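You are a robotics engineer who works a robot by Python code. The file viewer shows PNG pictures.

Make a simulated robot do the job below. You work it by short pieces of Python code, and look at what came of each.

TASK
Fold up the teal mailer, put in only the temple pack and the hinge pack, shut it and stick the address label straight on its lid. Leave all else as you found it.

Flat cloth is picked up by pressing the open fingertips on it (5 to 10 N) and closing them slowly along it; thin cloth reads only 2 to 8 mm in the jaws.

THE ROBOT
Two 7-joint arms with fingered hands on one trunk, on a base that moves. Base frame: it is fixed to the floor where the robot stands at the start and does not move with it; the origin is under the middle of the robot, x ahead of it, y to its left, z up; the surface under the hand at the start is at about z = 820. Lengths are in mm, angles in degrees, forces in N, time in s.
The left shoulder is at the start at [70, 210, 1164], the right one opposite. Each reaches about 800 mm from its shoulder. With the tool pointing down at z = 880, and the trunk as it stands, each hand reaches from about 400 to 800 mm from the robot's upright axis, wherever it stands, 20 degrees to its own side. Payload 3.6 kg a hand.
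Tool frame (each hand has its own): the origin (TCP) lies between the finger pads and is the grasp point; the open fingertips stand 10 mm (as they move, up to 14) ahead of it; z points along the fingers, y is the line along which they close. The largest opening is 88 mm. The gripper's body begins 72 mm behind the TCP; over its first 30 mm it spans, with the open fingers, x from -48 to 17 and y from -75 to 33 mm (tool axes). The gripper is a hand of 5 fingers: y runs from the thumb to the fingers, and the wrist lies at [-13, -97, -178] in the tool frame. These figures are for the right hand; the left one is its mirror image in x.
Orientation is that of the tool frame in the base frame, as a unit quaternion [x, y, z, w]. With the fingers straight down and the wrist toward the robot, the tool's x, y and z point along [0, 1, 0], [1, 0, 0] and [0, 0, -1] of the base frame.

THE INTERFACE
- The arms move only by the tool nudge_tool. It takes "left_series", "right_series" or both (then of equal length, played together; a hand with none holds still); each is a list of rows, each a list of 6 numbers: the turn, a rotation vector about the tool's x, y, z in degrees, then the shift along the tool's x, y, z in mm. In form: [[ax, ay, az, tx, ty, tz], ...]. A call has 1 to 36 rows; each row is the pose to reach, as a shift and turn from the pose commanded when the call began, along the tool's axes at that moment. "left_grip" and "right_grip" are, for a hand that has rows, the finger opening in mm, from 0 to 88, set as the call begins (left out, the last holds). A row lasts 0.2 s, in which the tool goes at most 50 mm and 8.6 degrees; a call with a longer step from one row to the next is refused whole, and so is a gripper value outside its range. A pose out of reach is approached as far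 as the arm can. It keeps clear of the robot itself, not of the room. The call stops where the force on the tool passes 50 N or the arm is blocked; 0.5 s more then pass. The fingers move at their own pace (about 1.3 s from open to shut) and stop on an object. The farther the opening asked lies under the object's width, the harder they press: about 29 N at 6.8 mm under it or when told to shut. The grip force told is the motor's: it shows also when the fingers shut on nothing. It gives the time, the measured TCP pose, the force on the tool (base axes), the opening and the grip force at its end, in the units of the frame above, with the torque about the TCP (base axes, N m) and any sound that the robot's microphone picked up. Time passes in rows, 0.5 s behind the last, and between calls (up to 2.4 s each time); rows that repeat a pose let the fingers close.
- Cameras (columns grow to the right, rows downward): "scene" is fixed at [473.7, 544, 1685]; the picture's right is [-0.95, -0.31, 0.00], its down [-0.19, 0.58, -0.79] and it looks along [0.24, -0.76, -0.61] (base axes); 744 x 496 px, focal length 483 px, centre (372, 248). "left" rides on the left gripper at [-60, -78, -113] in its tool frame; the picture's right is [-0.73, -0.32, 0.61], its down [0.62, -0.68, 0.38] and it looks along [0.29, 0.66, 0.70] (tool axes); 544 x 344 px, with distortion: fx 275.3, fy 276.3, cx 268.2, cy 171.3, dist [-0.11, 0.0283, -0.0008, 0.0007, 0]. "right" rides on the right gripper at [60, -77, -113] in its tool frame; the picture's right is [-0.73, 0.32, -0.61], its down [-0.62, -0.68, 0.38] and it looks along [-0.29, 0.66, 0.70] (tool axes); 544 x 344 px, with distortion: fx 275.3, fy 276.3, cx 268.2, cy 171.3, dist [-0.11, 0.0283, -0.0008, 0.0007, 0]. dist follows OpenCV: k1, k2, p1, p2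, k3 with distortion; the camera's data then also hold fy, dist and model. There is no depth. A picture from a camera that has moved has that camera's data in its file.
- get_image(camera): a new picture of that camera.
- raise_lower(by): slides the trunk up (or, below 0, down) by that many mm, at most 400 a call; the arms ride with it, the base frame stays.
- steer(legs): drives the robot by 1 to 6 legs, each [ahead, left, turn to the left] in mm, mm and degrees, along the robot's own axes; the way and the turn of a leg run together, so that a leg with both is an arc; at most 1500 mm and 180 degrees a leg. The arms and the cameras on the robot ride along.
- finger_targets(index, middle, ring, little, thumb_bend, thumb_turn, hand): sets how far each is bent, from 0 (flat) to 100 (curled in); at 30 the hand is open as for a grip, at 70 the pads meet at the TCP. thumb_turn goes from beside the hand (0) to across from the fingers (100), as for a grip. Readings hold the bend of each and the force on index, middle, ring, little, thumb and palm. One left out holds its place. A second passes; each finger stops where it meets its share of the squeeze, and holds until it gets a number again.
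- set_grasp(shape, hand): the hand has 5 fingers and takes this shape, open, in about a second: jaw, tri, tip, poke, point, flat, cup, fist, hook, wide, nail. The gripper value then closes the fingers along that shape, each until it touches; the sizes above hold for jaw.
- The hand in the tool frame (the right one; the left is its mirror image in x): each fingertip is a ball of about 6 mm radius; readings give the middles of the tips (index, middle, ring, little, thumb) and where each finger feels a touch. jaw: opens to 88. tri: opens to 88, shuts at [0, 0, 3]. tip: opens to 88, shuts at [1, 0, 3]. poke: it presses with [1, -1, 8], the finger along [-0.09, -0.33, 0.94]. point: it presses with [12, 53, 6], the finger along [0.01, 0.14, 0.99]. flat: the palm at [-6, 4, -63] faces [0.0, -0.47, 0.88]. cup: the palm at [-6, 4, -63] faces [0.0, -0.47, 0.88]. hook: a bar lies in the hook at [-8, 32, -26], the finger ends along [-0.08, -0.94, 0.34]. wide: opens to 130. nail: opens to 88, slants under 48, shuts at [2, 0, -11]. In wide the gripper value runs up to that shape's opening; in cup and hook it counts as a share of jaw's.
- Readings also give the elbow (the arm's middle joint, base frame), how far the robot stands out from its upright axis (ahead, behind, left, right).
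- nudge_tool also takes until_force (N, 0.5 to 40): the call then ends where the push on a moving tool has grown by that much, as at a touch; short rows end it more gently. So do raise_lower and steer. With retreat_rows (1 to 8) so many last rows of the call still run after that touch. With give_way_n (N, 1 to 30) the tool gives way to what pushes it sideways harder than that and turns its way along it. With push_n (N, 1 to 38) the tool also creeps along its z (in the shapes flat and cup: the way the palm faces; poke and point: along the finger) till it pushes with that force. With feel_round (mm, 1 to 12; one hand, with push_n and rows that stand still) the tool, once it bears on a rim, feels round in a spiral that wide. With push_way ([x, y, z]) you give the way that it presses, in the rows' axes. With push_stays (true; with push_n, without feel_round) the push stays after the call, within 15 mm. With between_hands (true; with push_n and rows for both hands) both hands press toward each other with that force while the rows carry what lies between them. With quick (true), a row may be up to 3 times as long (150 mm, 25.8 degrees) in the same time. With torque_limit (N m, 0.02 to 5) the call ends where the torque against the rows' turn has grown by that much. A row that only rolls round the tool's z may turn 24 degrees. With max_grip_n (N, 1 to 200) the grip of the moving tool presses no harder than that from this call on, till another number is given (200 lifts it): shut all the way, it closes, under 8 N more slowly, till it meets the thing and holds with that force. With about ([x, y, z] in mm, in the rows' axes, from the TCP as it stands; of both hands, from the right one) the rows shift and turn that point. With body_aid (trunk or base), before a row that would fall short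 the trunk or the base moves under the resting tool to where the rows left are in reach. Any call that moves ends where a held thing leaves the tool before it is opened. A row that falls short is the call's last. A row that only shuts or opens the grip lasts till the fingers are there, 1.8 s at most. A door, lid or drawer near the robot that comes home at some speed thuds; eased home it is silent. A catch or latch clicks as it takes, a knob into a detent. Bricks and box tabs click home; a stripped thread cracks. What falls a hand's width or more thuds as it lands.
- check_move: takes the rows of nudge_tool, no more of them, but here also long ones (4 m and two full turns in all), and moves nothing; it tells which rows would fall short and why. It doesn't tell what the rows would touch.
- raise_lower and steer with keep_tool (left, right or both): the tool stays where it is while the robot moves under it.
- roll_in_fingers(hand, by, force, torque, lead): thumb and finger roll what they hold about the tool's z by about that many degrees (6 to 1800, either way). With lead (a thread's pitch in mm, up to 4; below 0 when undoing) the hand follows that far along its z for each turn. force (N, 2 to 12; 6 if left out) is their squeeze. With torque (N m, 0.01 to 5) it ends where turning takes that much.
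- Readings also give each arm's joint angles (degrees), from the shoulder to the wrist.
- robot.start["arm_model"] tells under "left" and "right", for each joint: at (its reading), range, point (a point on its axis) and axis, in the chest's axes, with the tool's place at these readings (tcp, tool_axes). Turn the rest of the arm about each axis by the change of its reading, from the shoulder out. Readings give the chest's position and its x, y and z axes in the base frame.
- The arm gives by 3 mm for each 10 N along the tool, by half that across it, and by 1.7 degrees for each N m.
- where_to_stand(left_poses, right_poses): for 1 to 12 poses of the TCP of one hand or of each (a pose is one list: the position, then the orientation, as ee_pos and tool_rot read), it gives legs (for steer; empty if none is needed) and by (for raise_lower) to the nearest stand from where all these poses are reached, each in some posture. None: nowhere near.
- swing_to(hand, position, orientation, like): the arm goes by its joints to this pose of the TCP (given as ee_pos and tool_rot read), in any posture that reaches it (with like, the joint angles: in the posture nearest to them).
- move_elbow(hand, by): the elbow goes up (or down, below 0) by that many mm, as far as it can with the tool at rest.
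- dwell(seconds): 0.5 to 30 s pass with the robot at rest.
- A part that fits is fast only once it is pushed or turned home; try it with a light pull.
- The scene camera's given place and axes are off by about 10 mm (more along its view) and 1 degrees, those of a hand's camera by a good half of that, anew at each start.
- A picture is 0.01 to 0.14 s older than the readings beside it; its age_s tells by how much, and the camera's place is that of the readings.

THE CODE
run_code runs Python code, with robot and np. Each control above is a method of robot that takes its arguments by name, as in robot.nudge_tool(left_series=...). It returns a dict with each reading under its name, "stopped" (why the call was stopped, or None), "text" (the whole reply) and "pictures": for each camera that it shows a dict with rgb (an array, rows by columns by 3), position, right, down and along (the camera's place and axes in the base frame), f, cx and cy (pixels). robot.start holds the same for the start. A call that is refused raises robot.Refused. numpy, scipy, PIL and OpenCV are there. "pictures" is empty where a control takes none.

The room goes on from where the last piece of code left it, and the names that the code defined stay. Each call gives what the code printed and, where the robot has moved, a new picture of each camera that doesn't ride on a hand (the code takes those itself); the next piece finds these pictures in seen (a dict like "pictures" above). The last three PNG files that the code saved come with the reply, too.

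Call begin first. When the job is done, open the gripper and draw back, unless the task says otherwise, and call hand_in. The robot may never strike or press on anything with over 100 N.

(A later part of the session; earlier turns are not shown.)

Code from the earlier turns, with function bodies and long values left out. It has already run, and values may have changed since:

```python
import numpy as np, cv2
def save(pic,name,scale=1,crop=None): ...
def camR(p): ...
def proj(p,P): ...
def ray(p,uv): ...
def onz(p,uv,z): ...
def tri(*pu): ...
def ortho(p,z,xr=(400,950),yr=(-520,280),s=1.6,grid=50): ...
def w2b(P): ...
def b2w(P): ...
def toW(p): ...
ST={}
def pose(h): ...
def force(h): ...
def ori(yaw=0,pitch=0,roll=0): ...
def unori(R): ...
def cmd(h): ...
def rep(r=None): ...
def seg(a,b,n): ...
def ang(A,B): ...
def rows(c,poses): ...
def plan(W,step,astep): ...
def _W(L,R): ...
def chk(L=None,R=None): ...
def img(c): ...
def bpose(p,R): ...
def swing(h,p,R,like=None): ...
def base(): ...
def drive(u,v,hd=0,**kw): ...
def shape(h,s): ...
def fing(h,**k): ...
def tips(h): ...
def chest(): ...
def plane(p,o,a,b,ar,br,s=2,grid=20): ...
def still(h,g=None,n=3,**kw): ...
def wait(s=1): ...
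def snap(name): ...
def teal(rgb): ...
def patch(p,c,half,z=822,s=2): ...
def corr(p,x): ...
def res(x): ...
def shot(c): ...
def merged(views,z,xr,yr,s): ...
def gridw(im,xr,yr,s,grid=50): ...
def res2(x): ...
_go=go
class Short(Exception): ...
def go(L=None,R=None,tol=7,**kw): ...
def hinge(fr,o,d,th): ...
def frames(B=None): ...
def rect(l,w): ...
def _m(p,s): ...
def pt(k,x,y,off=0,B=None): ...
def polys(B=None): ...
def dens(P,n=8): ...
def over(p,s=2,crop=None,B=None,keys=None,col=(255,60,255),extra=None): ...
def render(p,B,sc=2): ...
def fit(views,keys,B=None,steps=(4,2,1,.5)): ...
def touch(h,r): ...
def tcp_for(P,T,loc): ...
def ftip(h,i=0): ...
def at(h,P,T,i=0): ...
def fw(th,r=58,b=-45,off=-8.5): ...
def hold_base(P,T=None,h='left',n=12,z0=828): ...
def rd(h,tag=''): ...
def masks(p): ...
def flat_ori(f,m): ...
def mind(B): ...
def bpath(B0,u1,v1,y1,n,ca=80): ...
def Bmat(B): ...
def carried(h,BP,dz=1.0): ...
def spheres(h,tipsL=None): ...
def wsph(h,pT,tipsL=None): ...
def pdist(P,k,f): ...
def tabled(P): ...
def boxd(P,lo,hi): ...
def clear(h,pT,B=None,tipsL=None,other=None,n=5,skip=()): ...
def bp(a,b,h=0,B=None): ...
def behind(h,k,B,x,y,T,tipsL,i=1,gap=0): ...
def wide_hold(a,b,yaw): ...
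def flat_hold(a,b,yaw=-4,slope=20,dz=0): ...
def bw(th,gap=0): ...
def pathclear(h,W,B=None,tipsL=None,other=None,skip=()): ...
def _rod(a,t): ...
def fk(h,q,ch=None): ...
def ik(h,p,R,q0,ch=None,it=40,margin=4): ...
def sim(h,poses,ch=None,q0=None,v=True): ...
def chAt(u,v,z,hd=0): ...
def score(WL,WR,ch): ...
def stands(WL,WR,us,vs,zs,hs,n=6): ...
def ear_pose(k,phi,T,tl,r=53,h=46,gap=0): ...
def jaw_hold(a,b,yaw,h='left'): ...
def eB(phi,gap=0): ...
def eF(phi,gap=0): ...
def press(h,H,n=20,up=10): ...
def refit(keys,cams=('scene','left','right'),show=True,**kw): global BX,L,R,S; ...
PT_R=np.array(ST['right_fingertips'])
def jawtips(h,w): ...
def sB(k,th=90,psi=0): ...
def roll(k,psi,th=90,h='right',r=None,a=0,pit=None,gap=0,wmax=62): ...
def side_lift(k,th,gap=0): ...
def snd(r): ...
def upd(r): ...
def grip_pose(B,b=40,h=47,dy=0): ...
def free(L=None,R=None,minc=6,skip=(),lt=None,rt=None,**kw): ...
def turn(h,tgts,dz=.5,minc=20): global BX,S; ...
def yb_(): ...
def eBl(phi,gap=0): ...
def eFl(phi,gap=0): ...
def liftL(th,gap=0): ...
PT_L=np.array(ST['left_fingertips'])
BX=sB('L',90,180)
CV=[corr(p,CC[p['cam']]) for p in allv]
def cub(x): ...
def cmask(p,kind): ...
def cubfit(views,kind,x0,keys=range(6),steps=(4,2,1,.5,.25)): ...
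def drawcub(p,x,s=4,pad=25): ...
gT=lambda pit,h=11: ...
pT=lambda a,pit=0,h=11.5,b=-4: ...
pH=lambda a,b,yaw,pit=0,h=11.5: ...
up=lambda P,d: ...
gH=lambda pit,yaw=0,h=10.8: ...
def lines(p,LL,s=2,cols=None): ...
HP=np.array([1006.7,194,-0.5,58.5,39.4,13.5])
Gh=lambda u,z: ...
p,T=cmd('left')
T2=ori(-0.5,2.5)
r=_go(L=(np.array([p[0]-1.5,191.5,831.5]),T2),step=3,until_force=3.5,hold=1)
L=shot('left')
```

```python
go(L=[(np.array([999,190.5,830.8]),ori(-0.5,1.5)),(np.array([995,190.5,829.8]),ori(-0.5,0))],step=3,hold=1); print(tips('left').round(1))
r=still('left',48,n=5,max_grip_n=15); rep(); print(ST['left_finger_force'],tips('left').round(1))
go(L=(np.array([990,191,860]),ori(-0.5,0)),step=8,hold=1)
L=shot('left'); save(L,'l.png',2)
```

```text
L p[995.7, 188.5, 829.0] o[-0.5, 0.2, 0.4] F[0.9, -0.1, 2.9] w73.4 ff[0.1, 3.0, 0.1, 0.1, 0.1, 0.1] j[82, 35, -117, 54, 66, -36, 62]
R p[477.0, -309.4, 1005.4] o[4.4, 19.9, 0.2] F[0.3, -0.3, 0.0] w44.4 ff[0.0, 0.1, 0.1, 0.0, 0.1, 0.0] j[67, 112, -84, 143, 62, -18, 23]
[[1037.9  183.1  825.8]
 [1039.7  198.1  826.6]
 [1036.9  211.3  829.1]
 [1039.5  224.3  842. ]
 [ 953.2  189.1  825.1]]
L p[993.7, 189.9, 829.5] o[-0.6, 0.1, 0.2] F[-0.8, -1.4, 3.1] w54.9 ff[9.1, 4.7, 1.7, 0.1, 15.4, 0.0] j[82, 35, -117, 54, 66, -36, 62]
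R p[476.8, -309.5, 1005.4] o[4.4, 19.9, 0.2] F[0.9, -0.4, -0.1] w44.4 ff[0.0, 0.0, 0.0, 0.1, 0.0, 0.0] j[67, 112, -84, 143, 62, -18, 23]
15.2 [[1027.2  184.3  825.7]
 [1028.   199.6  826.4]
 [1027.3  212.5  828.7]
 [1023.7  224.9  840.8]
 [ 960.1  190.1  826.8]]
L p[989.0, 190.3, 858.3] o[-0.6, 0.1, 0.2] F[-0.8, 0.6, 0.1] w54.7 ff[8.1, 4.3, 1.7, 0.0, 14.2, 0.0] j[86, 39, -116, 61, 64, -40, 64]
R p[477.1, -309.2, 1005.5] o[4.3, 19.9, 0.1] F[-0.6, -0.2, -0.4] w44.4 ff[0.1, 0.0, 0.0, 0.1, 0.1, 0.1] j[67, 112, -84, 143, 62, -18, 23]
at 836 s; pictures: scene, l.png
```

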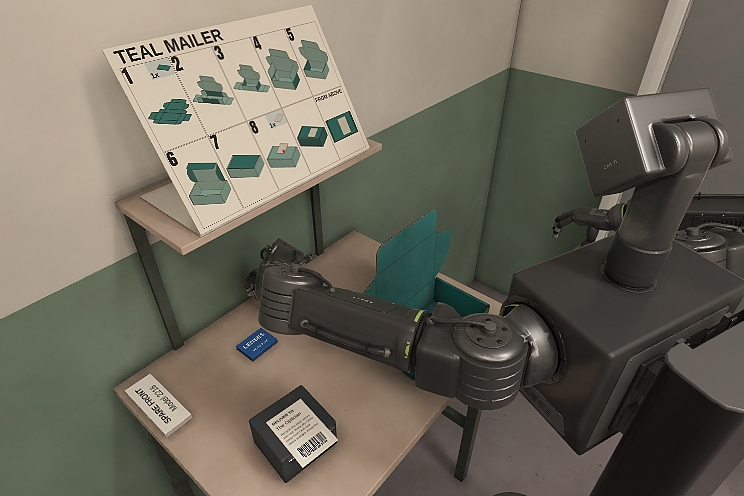

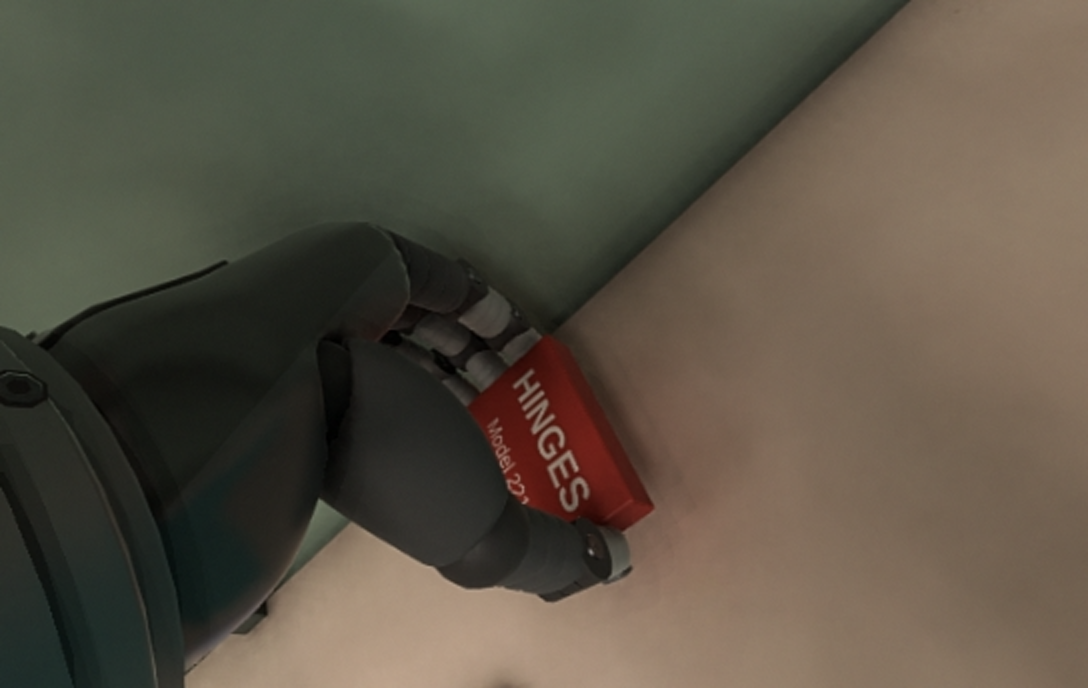

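```python
free(L=[(np.array([960,205,905.]),ori(0,0)),(np.array([900,255,935.]),ori(-5,0)),(np.array([815,300,955.]),ori(-15,0))],step=25,hold=1); rep()
drive(100,115,-15,keep_tool='left')
WP=[(np.array([720,300,960.]),ori(-40,0)),(np.array([610,240,960.]),ori(-70,0)),up(pH(-36,0,-89.2),108)]
sim('left',WP+[pH(-36,0,-89.2),pH(-10,0,-89.2)])
free(L=WP,step=25,hold=2); rep()
refit([],cams=('scene','left'))
```

```text
free (37, 'left', 'iT', 'table', [984.0, 193.0, 866.0])
L p[815.7, 299.0, 955.9] o[-14.9, -0.5, -0.2] F[-0.2, 0.4, 0.3] w54.2 ff[7.7, 4.7, 2.1, 0.0, 14.5, 0.0] j[105, 85, -116, 117, 58, -52, 49]
R p[477.9, -307.2, 1004.5] o[4.3, 19.9, 0.1] F[-0.4, -0.4, -0.4] w44.4 ff[0.0, 0.1, 0.1, 0.0, 0.1, 0.0] j[67, 111, -86, 142, 60, -18, 24]
L p[814.8, 303.9, 956.7] o[-14.9, -0.4, -0.1] F[-0.4, -0.4, -0.4] w54.2 ff[7.8, 4.5, 1.4, 0.0, 14.0, 0.1] j[99, 54, -114, 76, 82, -41, 29]
R p[382.2, -277.1, 1004.2] o[9.8, 20.0, 0.2] F[-0.1, 0.9, 0.7] w44.4 ff[0.0, 0.0, 0.0, 0.0, 0.1, 0.0] j[67, 112, -84, 143, 62, -18, 23]
base (array([101.4, 116.9]), -15.0)
[720. 300. 960.] [ 102.   70. -114.   97.   92.  -40.    1.] 0.0 elb [ 420.  536. 1201.] wr [ 654.  372. 1138.]
[610. 240. 960.] [ 102.   75. -113.  115.  101.  -43.  -22.] 0.0 elb [ 400.  551. 1196.] wr [ 589.  335. 1138.]
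[589.   8. 941.] [  95.   34. -109.  100.  101.  -37.  -15.] 0.0 elb [ 521.  375. 1201.] wr [ 600.  106. 1119.]
[589.   8. 833.] [  84.   30. -113.   91.   96.  -28.  -20.] 0.0 elb [ 522.  355. 1143.] wr [ 600.  106. 1011.]
[615.   9. 833.] [  82.   29. -110.   85.  103.  -31.  -29.] 0.0 elb [ 522.  350. 1135.] wr [ 626.  106. 1011.]
free (39, 'left', 'm', 'FL', [644.0, 258.0, 960.0])
L p[588.4, 6.5, 943.0] o[-89.1, 0.1, 0.1] F[-0.6, 0.2, 0.0] w52.5 ff[8.0, 4.3, 1.4, 0.0, 13.7, 0.0] j[94, 34, -107, 100, 100, -38, -14]
R p[382.0, -276.5, 1004.1] o[9.9, 19.9, 0.3] F[0.5, 0.7, -0.3] w44.4 ff[0.0, 0.0, 0.0, 0.1, 0.0, 0.0] j[67, 112, -83, 143, 63, -18, 22]
at 848 s; pictures: scene, a.png, l.png
```

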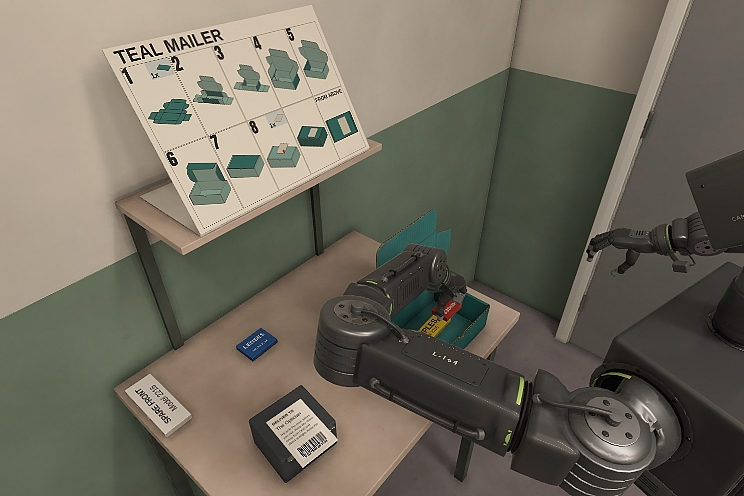

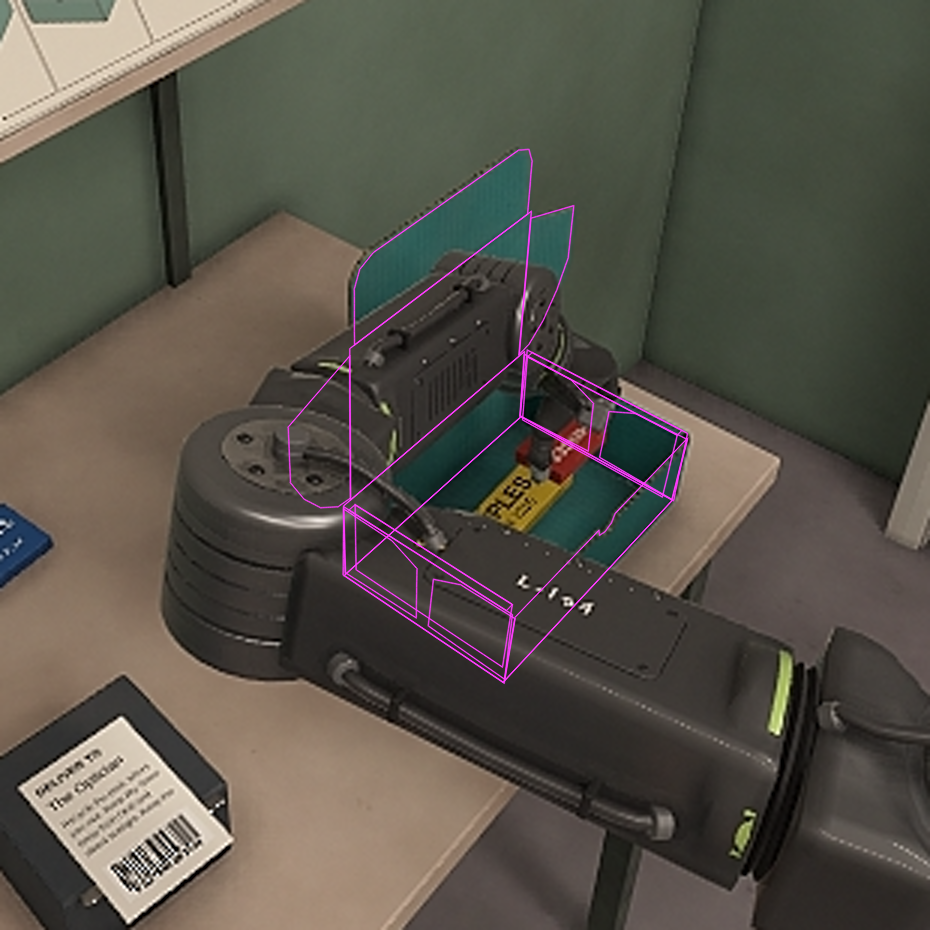

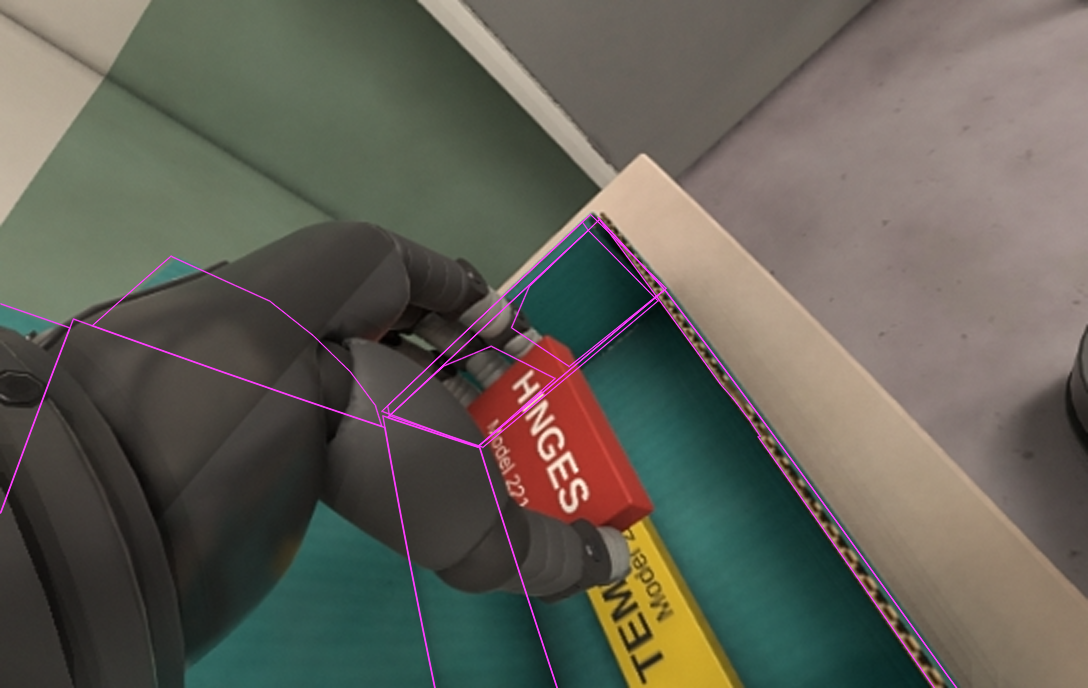

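```python
free(L=[pH(-39,8,-89.2,0,60),pH(-39,8,-89.2,0,22)],hold=1,step=20)
r=_go(L=pH(-39,8,-89.2,0,4),step=3,until_force=2,quiet=True); print(r['stopped']); rep()
p,T=pose('left'); h0=p[2]-BX['z']
go(L=pH(-39,8,-89.2,0,h0+2.5),quiet=True)
r=_go(L=pH(-16,8,-89.2,0,h0+2.5),step=4,until_force=3,quiet=True); print(r['stopped']); rep()
r=_go(L=pH(-18,8,-89.2,0,h0-4),step=2,until_force=1.5,quiet=True); print(r['stopped']); rep()
r=still('left',70,n=4); rep()
p,T=pose('left')
free(L=[(p+[-2,0,25],T),pH(-25,8,-89.2,0,115)],hold=1,step=20,minc=-1,skip=('base',))
refit([],cams=('scene','left'))
```

```text
free (13, 'left', 'iT', 'base', [585.0, 16.0, 844.0])
STOP: stopped in row 6 (left hand): the force on the tool changed by as much as was asked; the commanded pose now lies on the row's line, as far along as the tool got
L p[585.0, 17.1, 832.9] o[-89.2, 0.1, -0.1] F[0.0, -0.5, 0.4] w52.4 ff[8.2, 4.3, 1.8, 0.1, 14.5, 0.0] j[81, 32, -111, 93, 92, -28, -18]
R p[382.2, -276.7, 1004.0] o[9.9, 19.9, 0.3] F[-0.5, -0.3, -0.6] w44.4 ff[0.0, 0.0, 0.0, 0.0, 0.0, 0.0] j[67, 111, -85, 142, 60, -17, 24]
  | stopped in row 6 (left hand): the force on the tool changed by as much as was asked; the commanded pose now lies on the row's line, as far along as the tool got
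stopped in row 6 (left hand): the force on the tool changed by as much as was asked; the commanded pose now lies on the row's line, as far along as the tool got
L p[585.0, 17.1, 832.9] o[-89.2, 0.1, -0.1] F[0.0, -0.5, 0.4] w52.4 ff[8.2, 4.3, 1.8, 0.1, 14.5, 0.0] j[81, 32, -111, 93, 92, -28, -18]
R p[382.2, -276.7, 1004.0] o[9.9, 19.9, 0.3] F[-0.5, -0.3, -0.6] w44.4 ff[0.0, 0.0, 0.0, 0.0, 0.0, 0.0] j[67, 111, -85, 142, 60, -17, 24]
None
L p[608.9, 17.7, 834.9] o[-89.2, -0.0, 0.0] F[-0.2, 0.4, -1.6] w52.4 ff[8.3, 4.4, 2.1, 0.0, 14.7, 0.0] j[79, 31, -107, 87, 98, -31, -27]
R p[382.0, -276.6, 1004.1] o[9.9, 19.9, 0.3] F[0.5, -0.4, -0.2] w44.4 ff[0.0, 0.0, 0.0, 0.0, 0.1, 0.0] j[67, 111, -85, 142, 60, -17, 24]
STOP: stopped in row 4 (left hand): the force on the tool changed by as much as was asked; the commanded pose now lies on the row's line, as far along as the tool got
L p[608.1, 17.4, 832.6] o[-89.1, 0.1, -0.1] F[0.0, -1.0, 0.7] w52.4 ff[8.4, 4.6, 2.0, 0.0, 14.5, 0.0] j[79, 31, -107, 87, 98, -31, -27]
R p[382.1, -276.6, 1004.0] o[9.9, 19.9, 0.3] F[-0.2, -0.4, 0.5] w44.4 ff[0.1, 0.0, 0.0, 0.1, 0.0, 0.0] j[67, 111, -85, 142, 60, -17, 24]
  | stopped in row 4 (left hand): the force on the tool changed by as much as was asked; the commanded pose now lies on the row's line, as far along as the tool got
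stopped in row 4 (left hand): the force on the tool changed by as much as was asked; the commanded pose now lies on the row's line, as far along as the tool got
L p[608.1, 17.4, 832.6] o[-89.1, 0.1, -0.1] F[0.0, -1.0, 0.7] w52.4 ff[8.4, 4.6, 2.0, 0.0, 14.5, 0.0] j[79, 31, -107, 87, 98, -31, -27]
R p[382.1, -276.6, 1004.0] o[9.9, 19.9, 0.3] F[-0.2, -0.4, 0.5] w44.4 ff[0.1, 0.0, 0.0, 0.1, 0.0, 0.0] j[67, 111, -85, 142, 60, -17, 24]
L p[608.2, 17.4, 832.8] o[-89.1, -0.0, 0.0] F[-0.1, 0.4, 0.5] w68.7 ff[0.1, 0.1, 0.0, 0.0, 0.1, 0.0] j[79, 31, -107, 87, 98, -31, -27]
R p[382.0, -276.6, 1004.1] o[9.9, 19.9, 0.3] F[0.9, -1.6, -0.6] w44.4 ff[0.1, 0.0, 0.0, 0.0, 0.1, 0.1] j[67, 111, -85, 142, 60, -17, 24]
free (12, 'left', 'mT', 'table', [608.0, 17.0, 841.0])
at 859 s; pictures: scene, a.png, l.png
```

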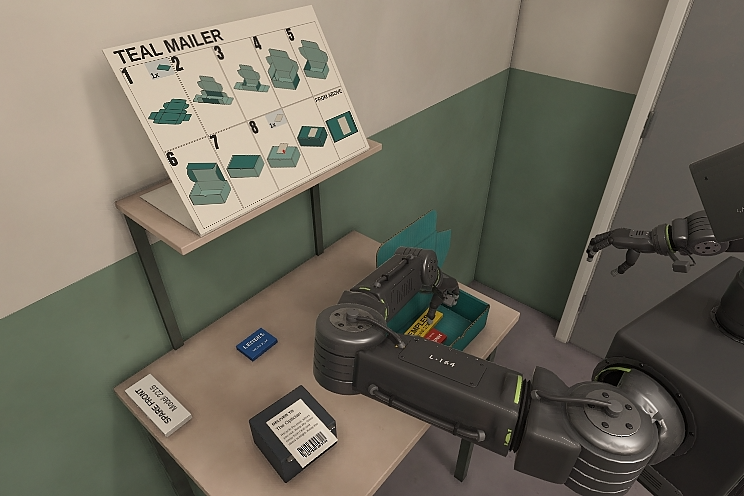

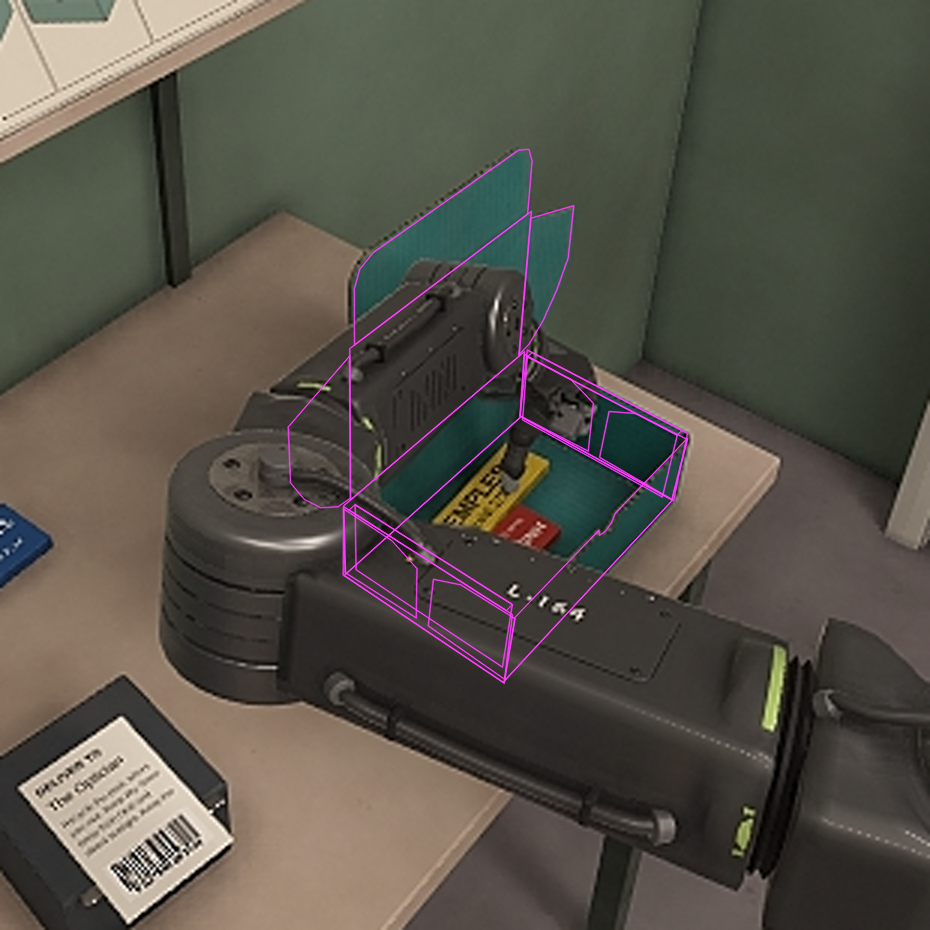

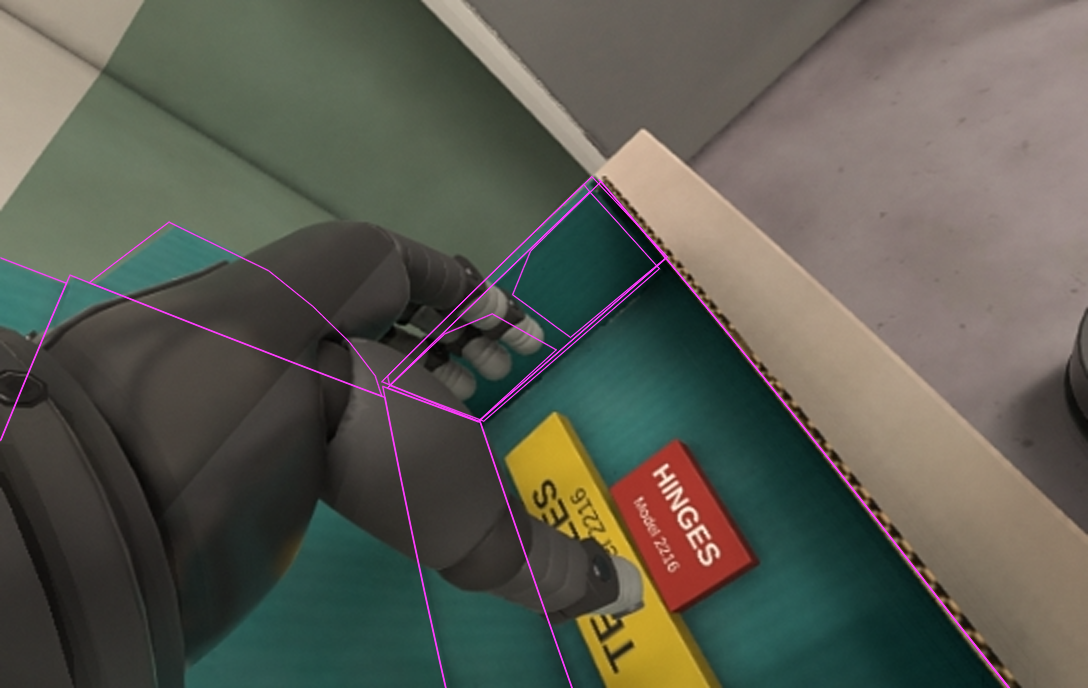

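```python
TPb=cubfit([L],'y',[655,9,2,38,150,16.2],keys=[0,1,2]); HPb=cubfit([L],'r',[612,17,0.8,39,58.5,16],keys=[0,1,2])
def thm(phi,t=45,s=70,g=.75): return g*0.12*min(phi/38,1)*(s/t)*np.cos(np.radians(phi))/(0.25/40)
def flap_pose(side,phi,T,t=45,s=70,gap=0,th=None,g=.75,tl=None):
    k='F'+side; th=1+thm(phi,t,s,g) if th is None else th
    B=dict(BX,LID=th,**{k:phi}); tl=(PT_L if side=='L' else PT_R) if tl is None else tl
    P=pt(k,t,-s if side=='L' else s,-8.0-gap,B)
    return (P-T@tl[0],T),B
for o in ((0,0,-70),(-15,0,-70),(0,0,-55),(0,-15,-70),(15,0,-70),(0,15,-70)):
    T=ori(*o); out=[]
    for phi in (0,20,40,70,100,130):
        P,B=flap_pose('L',phi,T); c=[x for x in clear('left',P,B,PT_L,None,12) if not(x[1] in('iT',) and x[2]=='FL')]; out.append(c[0]); 
    print(o,out, T[:,2].round(2))
HR=lambda a=-36,b=6,yaw=80:(bp(a,b,9.3),ori(yaw,1.4))
for yaw in (50,65,80,90):
    H=HR(yaw=yaw); t=jawtips('right',88)@H[1].T+H[0]; print(yaw,(t-bp(0,0,0)).round(0).tolist(),clear('right',H,dict(BX,LID=18),jawtips('right',88),None,3,skip=('base','table')))
```

```text
y 1 [658.2  10.8   4.8  38.  150.   16.2] 23
r 1 [615.5  17.    0.6  39.   58.5  16. ] 1
(0, 0, -70) [(-1, 'i', 'FL'), (4, 'i', 'FL'), (7, 'i', 'FL'), (9, 'i', 'FL'), (9, 'i', 'FL'), (7, 'i', 'FL')] [ 0.  -0.9 -0.3]
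(-15, 0, -70) [(3, 'i', 'FL'), (6, 'i', 'FL'), (8, 'i', 'FL'), (9, 'i', 'FL'), (8, 'i', 'FL'), (5, 'i', 'FL')] [-0.2 -0.9 -0.3]
(0, 0, -55) [(-1, 'i', 'FL'), (0, 'tT', 'FL'), (3, 't', 'FL'), (8, 'i', 'FL'), (8, 'i', 'FL'), (6, 'i', 'FL')] [ 0.  -0.8 -0.6]
(0, -15, -70) [(3, 'i', 'FL'), (6, 'i', 'FL'), (8, 'i', 'FL'), (9, 'i', 'FL'), (8, 'i', 'FL'), (4, 'i', 'FL')] [-0.3 -0.9 -0.3]
(15, 0, -70) [(-6, 'i', 'FL'), (1, 'i', 'FL'), (3, 'tT', 'FL'), (8, 'i', 'FL'), (9, 'i', 'FL'), (8, 'i', 'FL')] [ 0.2 -0.9 -0.3]
(0, 15, -70) [(-6, 'i', 'FL'), (1, 'i', 'FL'), (4, 'tT', 'FL'), (8, 'i', 'FL'), (9, 'i', 'FL'), (8, 'i', 'FL')] [ 0.3 -0.9 -0.3]
50 [[-8.0, 47.0, 8.0], [3.0, 38.0, 8.0], [14.0, 29.0, 11.0], [22.0, 19.0, 26.0], [-68.0, -33.0, 7.0]] [(-4, 't', 'F'), (0, 'tT', 'F'), (17, 'wrist0', 'F')]
65 [[-19.0, 53.0, 8.0], [-7.0, 47.0, 8.0], [6.0, 41.0, 11.0], [17.0, 33.0, 26.0], [-57.0, -40.0, 7.0]] [(6, 't', 'F'), (11, 'tT', 'F'), (21, 'wrist0', 'F')]
80 [[-32.0, 56.0, 8.0], [-19.0, 53.0, 8.0], [-5.0, 51.0, 11.0], [8.0, 46.0, 26.0], [-45.0, -44.0, 7.0]] [(16, 't', 'F'), (23, 'tT', 'F'), (27, 'palm', 'F')]
90 [[-41.0, 56.0, 8.0], [-27.0, 56.0, 8.0], [-13.0, 55.0, 11.0], [-0.0, 53.0, 26.0], [-36.0, -44.0, 7.0]] [(21, 't', 'F'), (22, 'wrist80', 'FR'), (22, 'wrist80', 'LID')]
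at 859 s; pictures: none, as the robot has not moved
```

```python
HL=lambda a=-36,b=10,yaw=-80:(bp(a,b,9.3),ori(yaw,1.4))
for o in ((-15,0,-70),(0,-12,-70),(-10,0,-60)):
    T=ori(*o); WL=[flap_pose('L',0,T,gap=12)[0]]+[flap_pose('L',p,T)[0] for p in (40,130)]
    print('L',o,[w[0].round().tolist() for w in WL]); stands(WL,[up(HR(yaw=75),90),HR(yaw=75)],[40,100,160],[-60,0,60,120],[1135,1185],[-15,0,15],4)
for o in ((15,0,70),):
    T=ori(*o); WR=[flap_pose('R',0,T,gap=12)[0]]+[flap_pose('R',p,T)[0] for p in (40,130)]
    print('R',o,[w[0].round().tolist() for w in WR]); stands([up(HL(yaw=-75),90),HL(yaw=-75)],WR,[40,100,160],[-120,-60,0,60],[1135,1185],[-15,0,15],4)
```

```text
L (-15, 0, -70) [[670.0, 180.0, 954.0], [608.0, 174.0, 945.0], [630.0, 112.0, 962.0]]
[(26.1, 100, 120, 1135, 0), (25.5, 100, 120, 1135, 15), (24.9, 100, 120, 1185, 0), (24.4, 100, 120, 1185, 15)]
L (0, -12, -70) [[668.0, 177.0, 958.0], [606.0, 171.0, 949.0], [629.0, 108.0, 966.0]]
[(31.9, 100, 120, 1135, 0), (29.6, 100, 120, 1185, 0), (27.4, 40, 120, 1135, 0), (26.3, 40, 120, 1185, 0)]
L (-10, 0, -60) [[669.0, 177.0, 955.0], [607.0, 171.0, 946.0], [629.0, 109.0, 963.0]]
[(36.1, 40, 120, 1185, 0), (33.7, 40, 120, 1135, 0), (32.4, 100, 60, 1135, 0), (31.5, 40, 120, 1135, 15)]
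R (15, 0, 70) [[676.0, -160.0, 954.0], [613.0, -156.0, 945.0], [634.0, -93.0, 962.0]]
[(28.3, 100, -120, 1135, 0), (27.1, 100, -120, 1185, 0), (25.9, 100, -120, 1135, -15), (25.4, 40, -120, 1135, 0)]
at 859 s; pictures: none, as the robot has not moved
```

```python
free(L=[(np.array([595,150,965.]),ori(-70,0)),(np.array([625,250,985.]),ori(-35,0,-25))],step=30,hold=1,max_grip_n=200)
drive(85,115,0)
shape('left','point'); fing('left',thumb_turn=0,thumb_bend=100)
print(((tips('left')-pose('left')[0])@pose('left')[1]).round(1)-PT_L)
TL=ori(0,-12,-66)
H=HR(yaw=78)
WR=[(np.array([520,-110,985.]),ori(50,8)),up(H,105)]
sim('right',WR+[H])
free(R=WR,rg=88,hold=1); free(R=up(H,25),step=20,hold=1); rep()
refit([],cams=('scene','right'))
```

```text
free (29, 'left', 'l', 'FL', [609.0, 195.0, 974.0])
L p[554.1, 376.1, 984.0] o[-20.0, -0.2, -25.1] F[0.1, 0.4, 0.1] w68.7 ff[0.1, 0.1, 0.0, 0.0, 0.1, 0.1] j[93, 80, -104, 112, 105, -39, 10]
R p[456.1, -192.6, 1005.4] o[24.8, 19.9, 0.2] F[0.3, 0.3, 0.4] w44.4 ff[0.1, 0.1, 0.0, 0.1, 0.0, 0.0] j[68, 111, -86, 142, 59, -17, 25]
base (array([ 84.9, 113.1]), -0.10000000000000142)
left point [[-11.4, 55.5, -1.6], [8.3, -5.5, -46.6], [21.4, -9.2, -46.2], [31.6, -10.2, -50.4], [-16.3, 28.5, -22.1]] [27.0, 99.0, 96.0, 96.0, 96.0, 60.0]
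left [[-12.0, 52.5, 0.4], [8.2, -5.9, -48.9], [21.2, -8.5, -52.3], [31.2, -8.4, -56.6], [-20.8, 29.4, -30.0]] [29.0, 100.0, 100.0, 100.0, 100.0, 80.0] [0.0, 0.0, 0.0, 0.0, 0.0, 0.0]
[[-0.7 -0.8  0.7]
 [-0.2  1.5 -1.2]
 [ 0.4 -0.3  0.9]
 [ 0.1 -0.1 -0.4]
 [-0.7 -0.5 -0.4]]
[ 520. -110.  985.] [ 60.  80. -67. 125.  88. -43.  -8.] 0.0 elb [ 224. -393. 1165.] wr [ 452. -211. 1148.]
[588.  14. 936.] [ 66.  45. -73.  98.  94. -59. -33.] 0.0 elb [ 371. -292. 1107.] wr [ 580.  -87. 1111.]
[588.  14. 831.] [ 57.  41. -77.  89.  91. -50. -43.] 0.0 elb [ 364. -276. 1065.] wr [ 580.  -87. 1006.]
free (44, 'right', 'tT', 'F', [576.0, -9.0, 945.0])
free (16, 'right', 't', 'F', [588.0, 14.0, 856.0])
L p[554.5, 376.5, 983.8] o[-20.0, -0.2, -25.1] F[-0.8, 0.1, 0.7] w23.9 ff[0.1, 0.1, 0.0, 0.0, 0.1, 0.0] j[94, 80, -104, 112, 105, -39, 10]
R p[591.3, 12.7, 858.2] o[78.0, 1.3, -0.2] F[-0.0, -0.7, 0.3] w86.4 ff[0.0, 0.0, 0.1, 0.0, 0.0, 0.0] j[61, 43, -78, 92, 92, -50, -39]
at 871 s; pictures: scene, a.png, r.png
```

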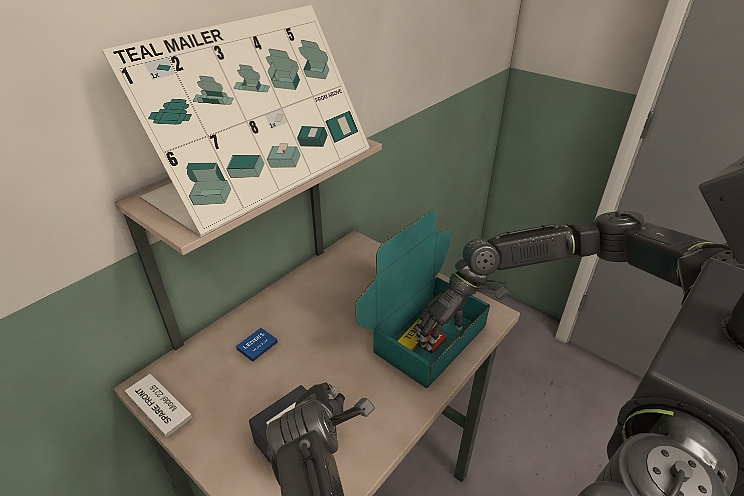

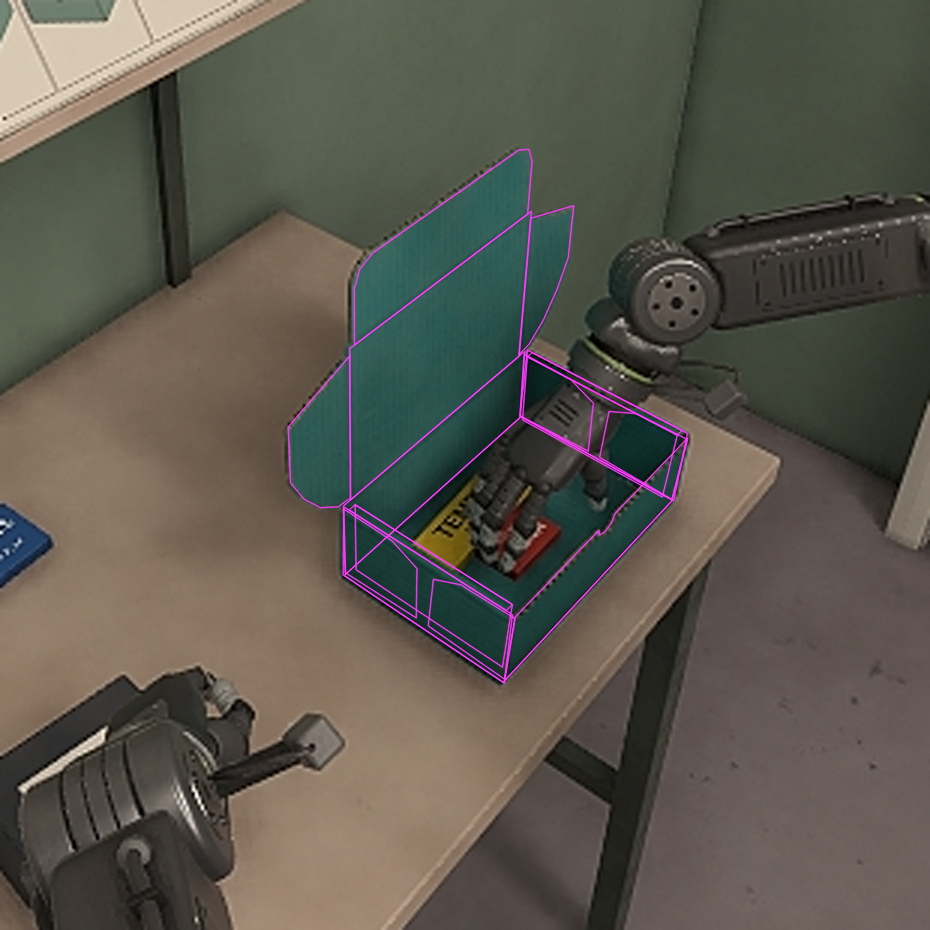

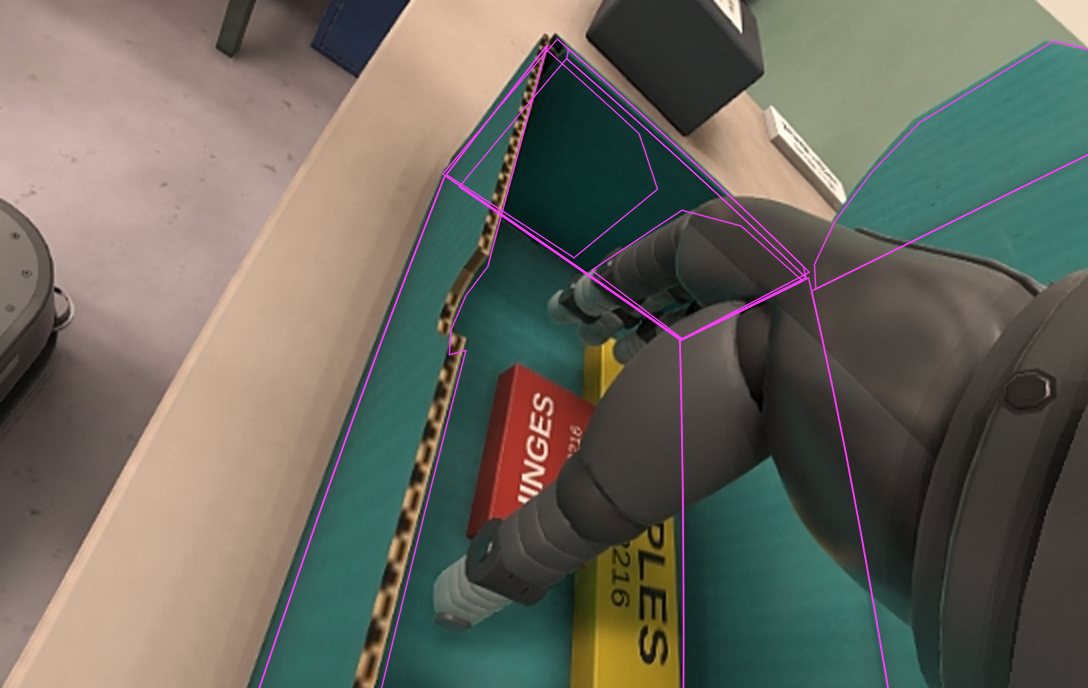

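```python
PT_L=(tips('left')-pose('left')[0])@pose('left')[1]
P0,_=flap_pose('L',0,TL,gap=12)
W=[(np.array([630,290,985.]),ori(-5,-8,-50)),(P0[0]+[2,55,5],TL),P0]
sim('left',W)
free(L=W,step=25,hold=1,minc=5)
H=HR(a=-37,b=8,yaw=78)
press('right',H,18)
refit([],cams=('scene','left'))
```

```text
[630. 290. 985.] [  85.   62. -100.   95.  131.  -30.   12.] 0.0 elb [ 322.  581. 1173.] wr [ 572.  449. 1097.]
[671. 233. 963.] [ 65.  49. -81.  80. 145. -32.  -0.] 0.1 elb [ 357.  537. 1103.] wr [ 614.  416. 1031.]
[669. 178. 958.] [ 65.  44. -83.  82. 139. -25.   7.] 0.0 elb [ 374.  516. 1096.] wr [ 612.  361. 1026.]
free (3, 'left', 'tT', 'FL', [669.0, 178.0, 958.0])
Traceback (most recent call last):
  File "code113", line 5, in <module>
    free(L=W,step=25,hold=1,minc=5)
    ~~~~^^^^^^^^^^^^^^^^^^^^^^^^^^^
  File "code71", line 11, in free
    if worst[0]<minc: raise Short('path too close')
                      ^^^^^^^^^^^^^^^^^^^^^^^^^^^^^
Short: path too close
at 871 s; pictures: none, as the robot has not moved
```

```python
P0,_=flap_pose('L',0,TL,gap=7,t=47)
print(clear('left',P0,BX,PT_L,None,4))
W=[(np.array([630,290,985.]),ori(-5,-8,-50)),(P0[0]+[2,55,5],TL)]
free(L=W,step=25,hold=1,minc=5)
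free(L=P0,step=12,hold=1,minc=4)
H=HR(a=-37,b=8,yaw=78)
press('right',H,18)
refit([],cams=('scene','left'))
```

```text
[(5, 'tT', 'FL'), (7, 'iT', 'FL'), (9, 'i', 'FL'), (12, 't', 'FL')]
free (35, 'left', 'iT', 'FL', [666.0, 235.0, 963.0])
free (5, 'left', 'tT', 'FL', [664.0, 180.0, 958.0])
STOP: stopped in row 8 (right hand): the force on the tool changed by as much as was asked; the commanded pose now lies on the row's line, as far along as the tool got
L p[663.3, 178.5, 958.6] o[-0.1, -11.8, -65.9] F[0.0, -0.3, -0.2] w23.9 ff[0.1, 0.1, 0.0, 0.1, 0.0, 0.0] j[64, 45, -82, 84, 136, -23, 9]
R p[585.9, 18.0, 831.9] o[78.0, 1.3, 0.3] F[-0.9, -0.2, -0.1] w86.3 ff[0.0, 0.0, 0.1, 0.1, 0.4, 0.0] j[58, 41, -79, 90, 91, -47, -40]
  | stopped in row 8 (right hand): the force on the tool changed by as much as was asked; the commanded pose now lies on the row's line, as far along as the tool got
L p[662.6, 175.9, 958.4] o[-0.3, -11.6, -66.0] F[-0.4, 0.0, 0.5] w23.9 ff[0.0, 0.0, 0.0, 0.0, 0.0, 0.0] j[64, 45, -81, 84, 136, -23, 9]
R p[586.5, 18.7, 831.8] o[77.9, 1.8, -0.0] F[-1.9, -5.1, 19.2] w79.5 ff[0.1, 10.5, 0.0, 0.1, 9.0, 0.0] j[58, 41, -78, 89, 91, -47, -41]
at 881 s; pictures: scene, a.png, l.png
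```

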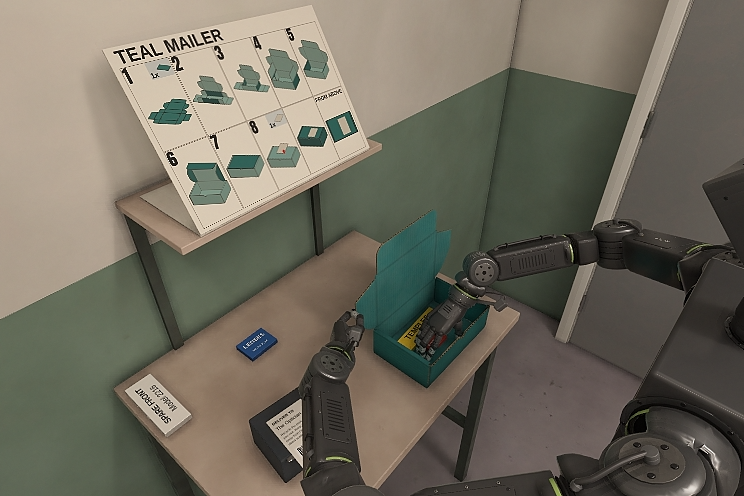

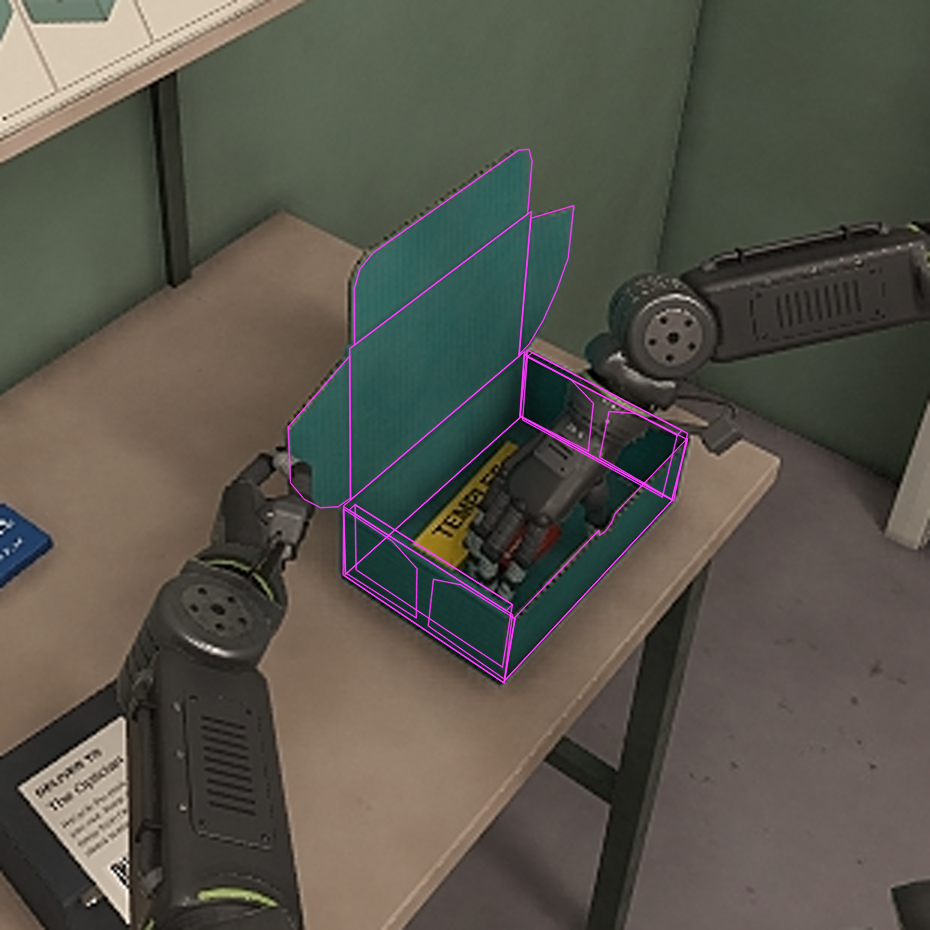

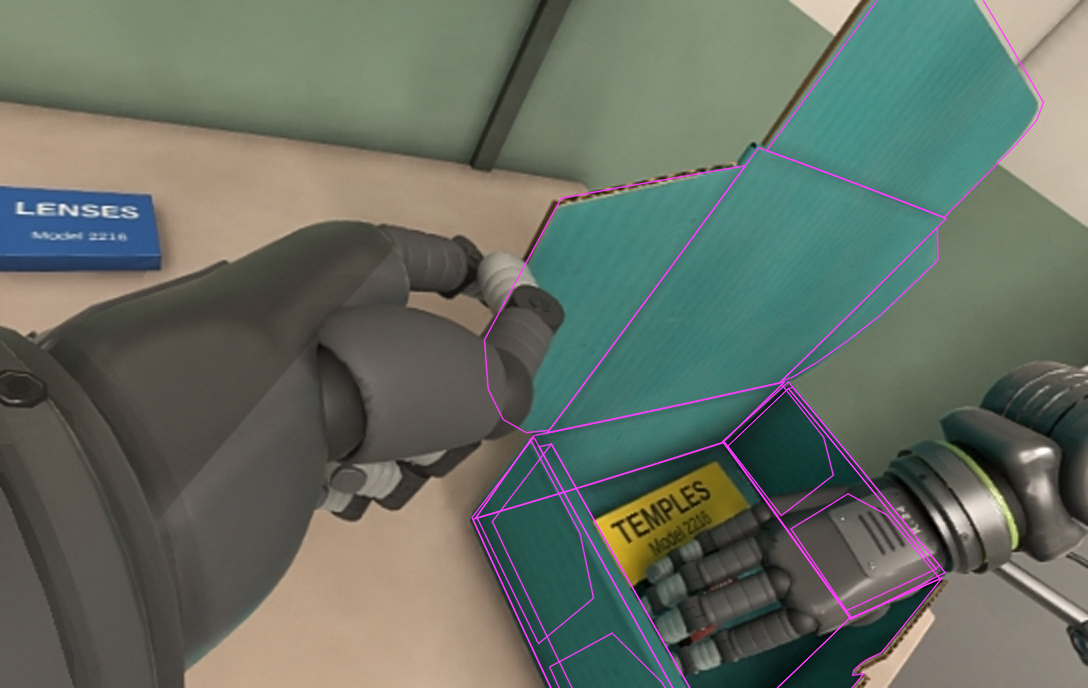

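```python
W=[flap_pose('L',p,TL,t=46)[0] for p in (0,8,16,25,35)]
r=_go(L=W,step=8,hold=1,quiet=True); rd('left'); 
refit(['LID','FL'],cams=('scene','left'),LID=15,FL=33)
def fingeron(h,k,i=0):
    O,ex,ey,n=frames(BX)[k]; d=tips(h)[i]-O; return np.round([d@ex,d@ey,d@n],1)
print(fingeron('left','FL'), clear('right',pose('right'),BX,None,None,3,skip=('base','table')))
```

```text
F [1.9 1.5 1.5] ff [2.8, 0.0, 0.0, 0.0, 0.0, 0.1] | other [-1.4 -2.7 17.2]
fit {'LID': 17, 'FL': 27} 4904
[ 47.7 -71.7  -7.3] [(13, 't', 'F'), (20, 'tT', 'F'), (25, 'palm', 'F')]
at 886 s; pictures: scene, a.png, l.png
```

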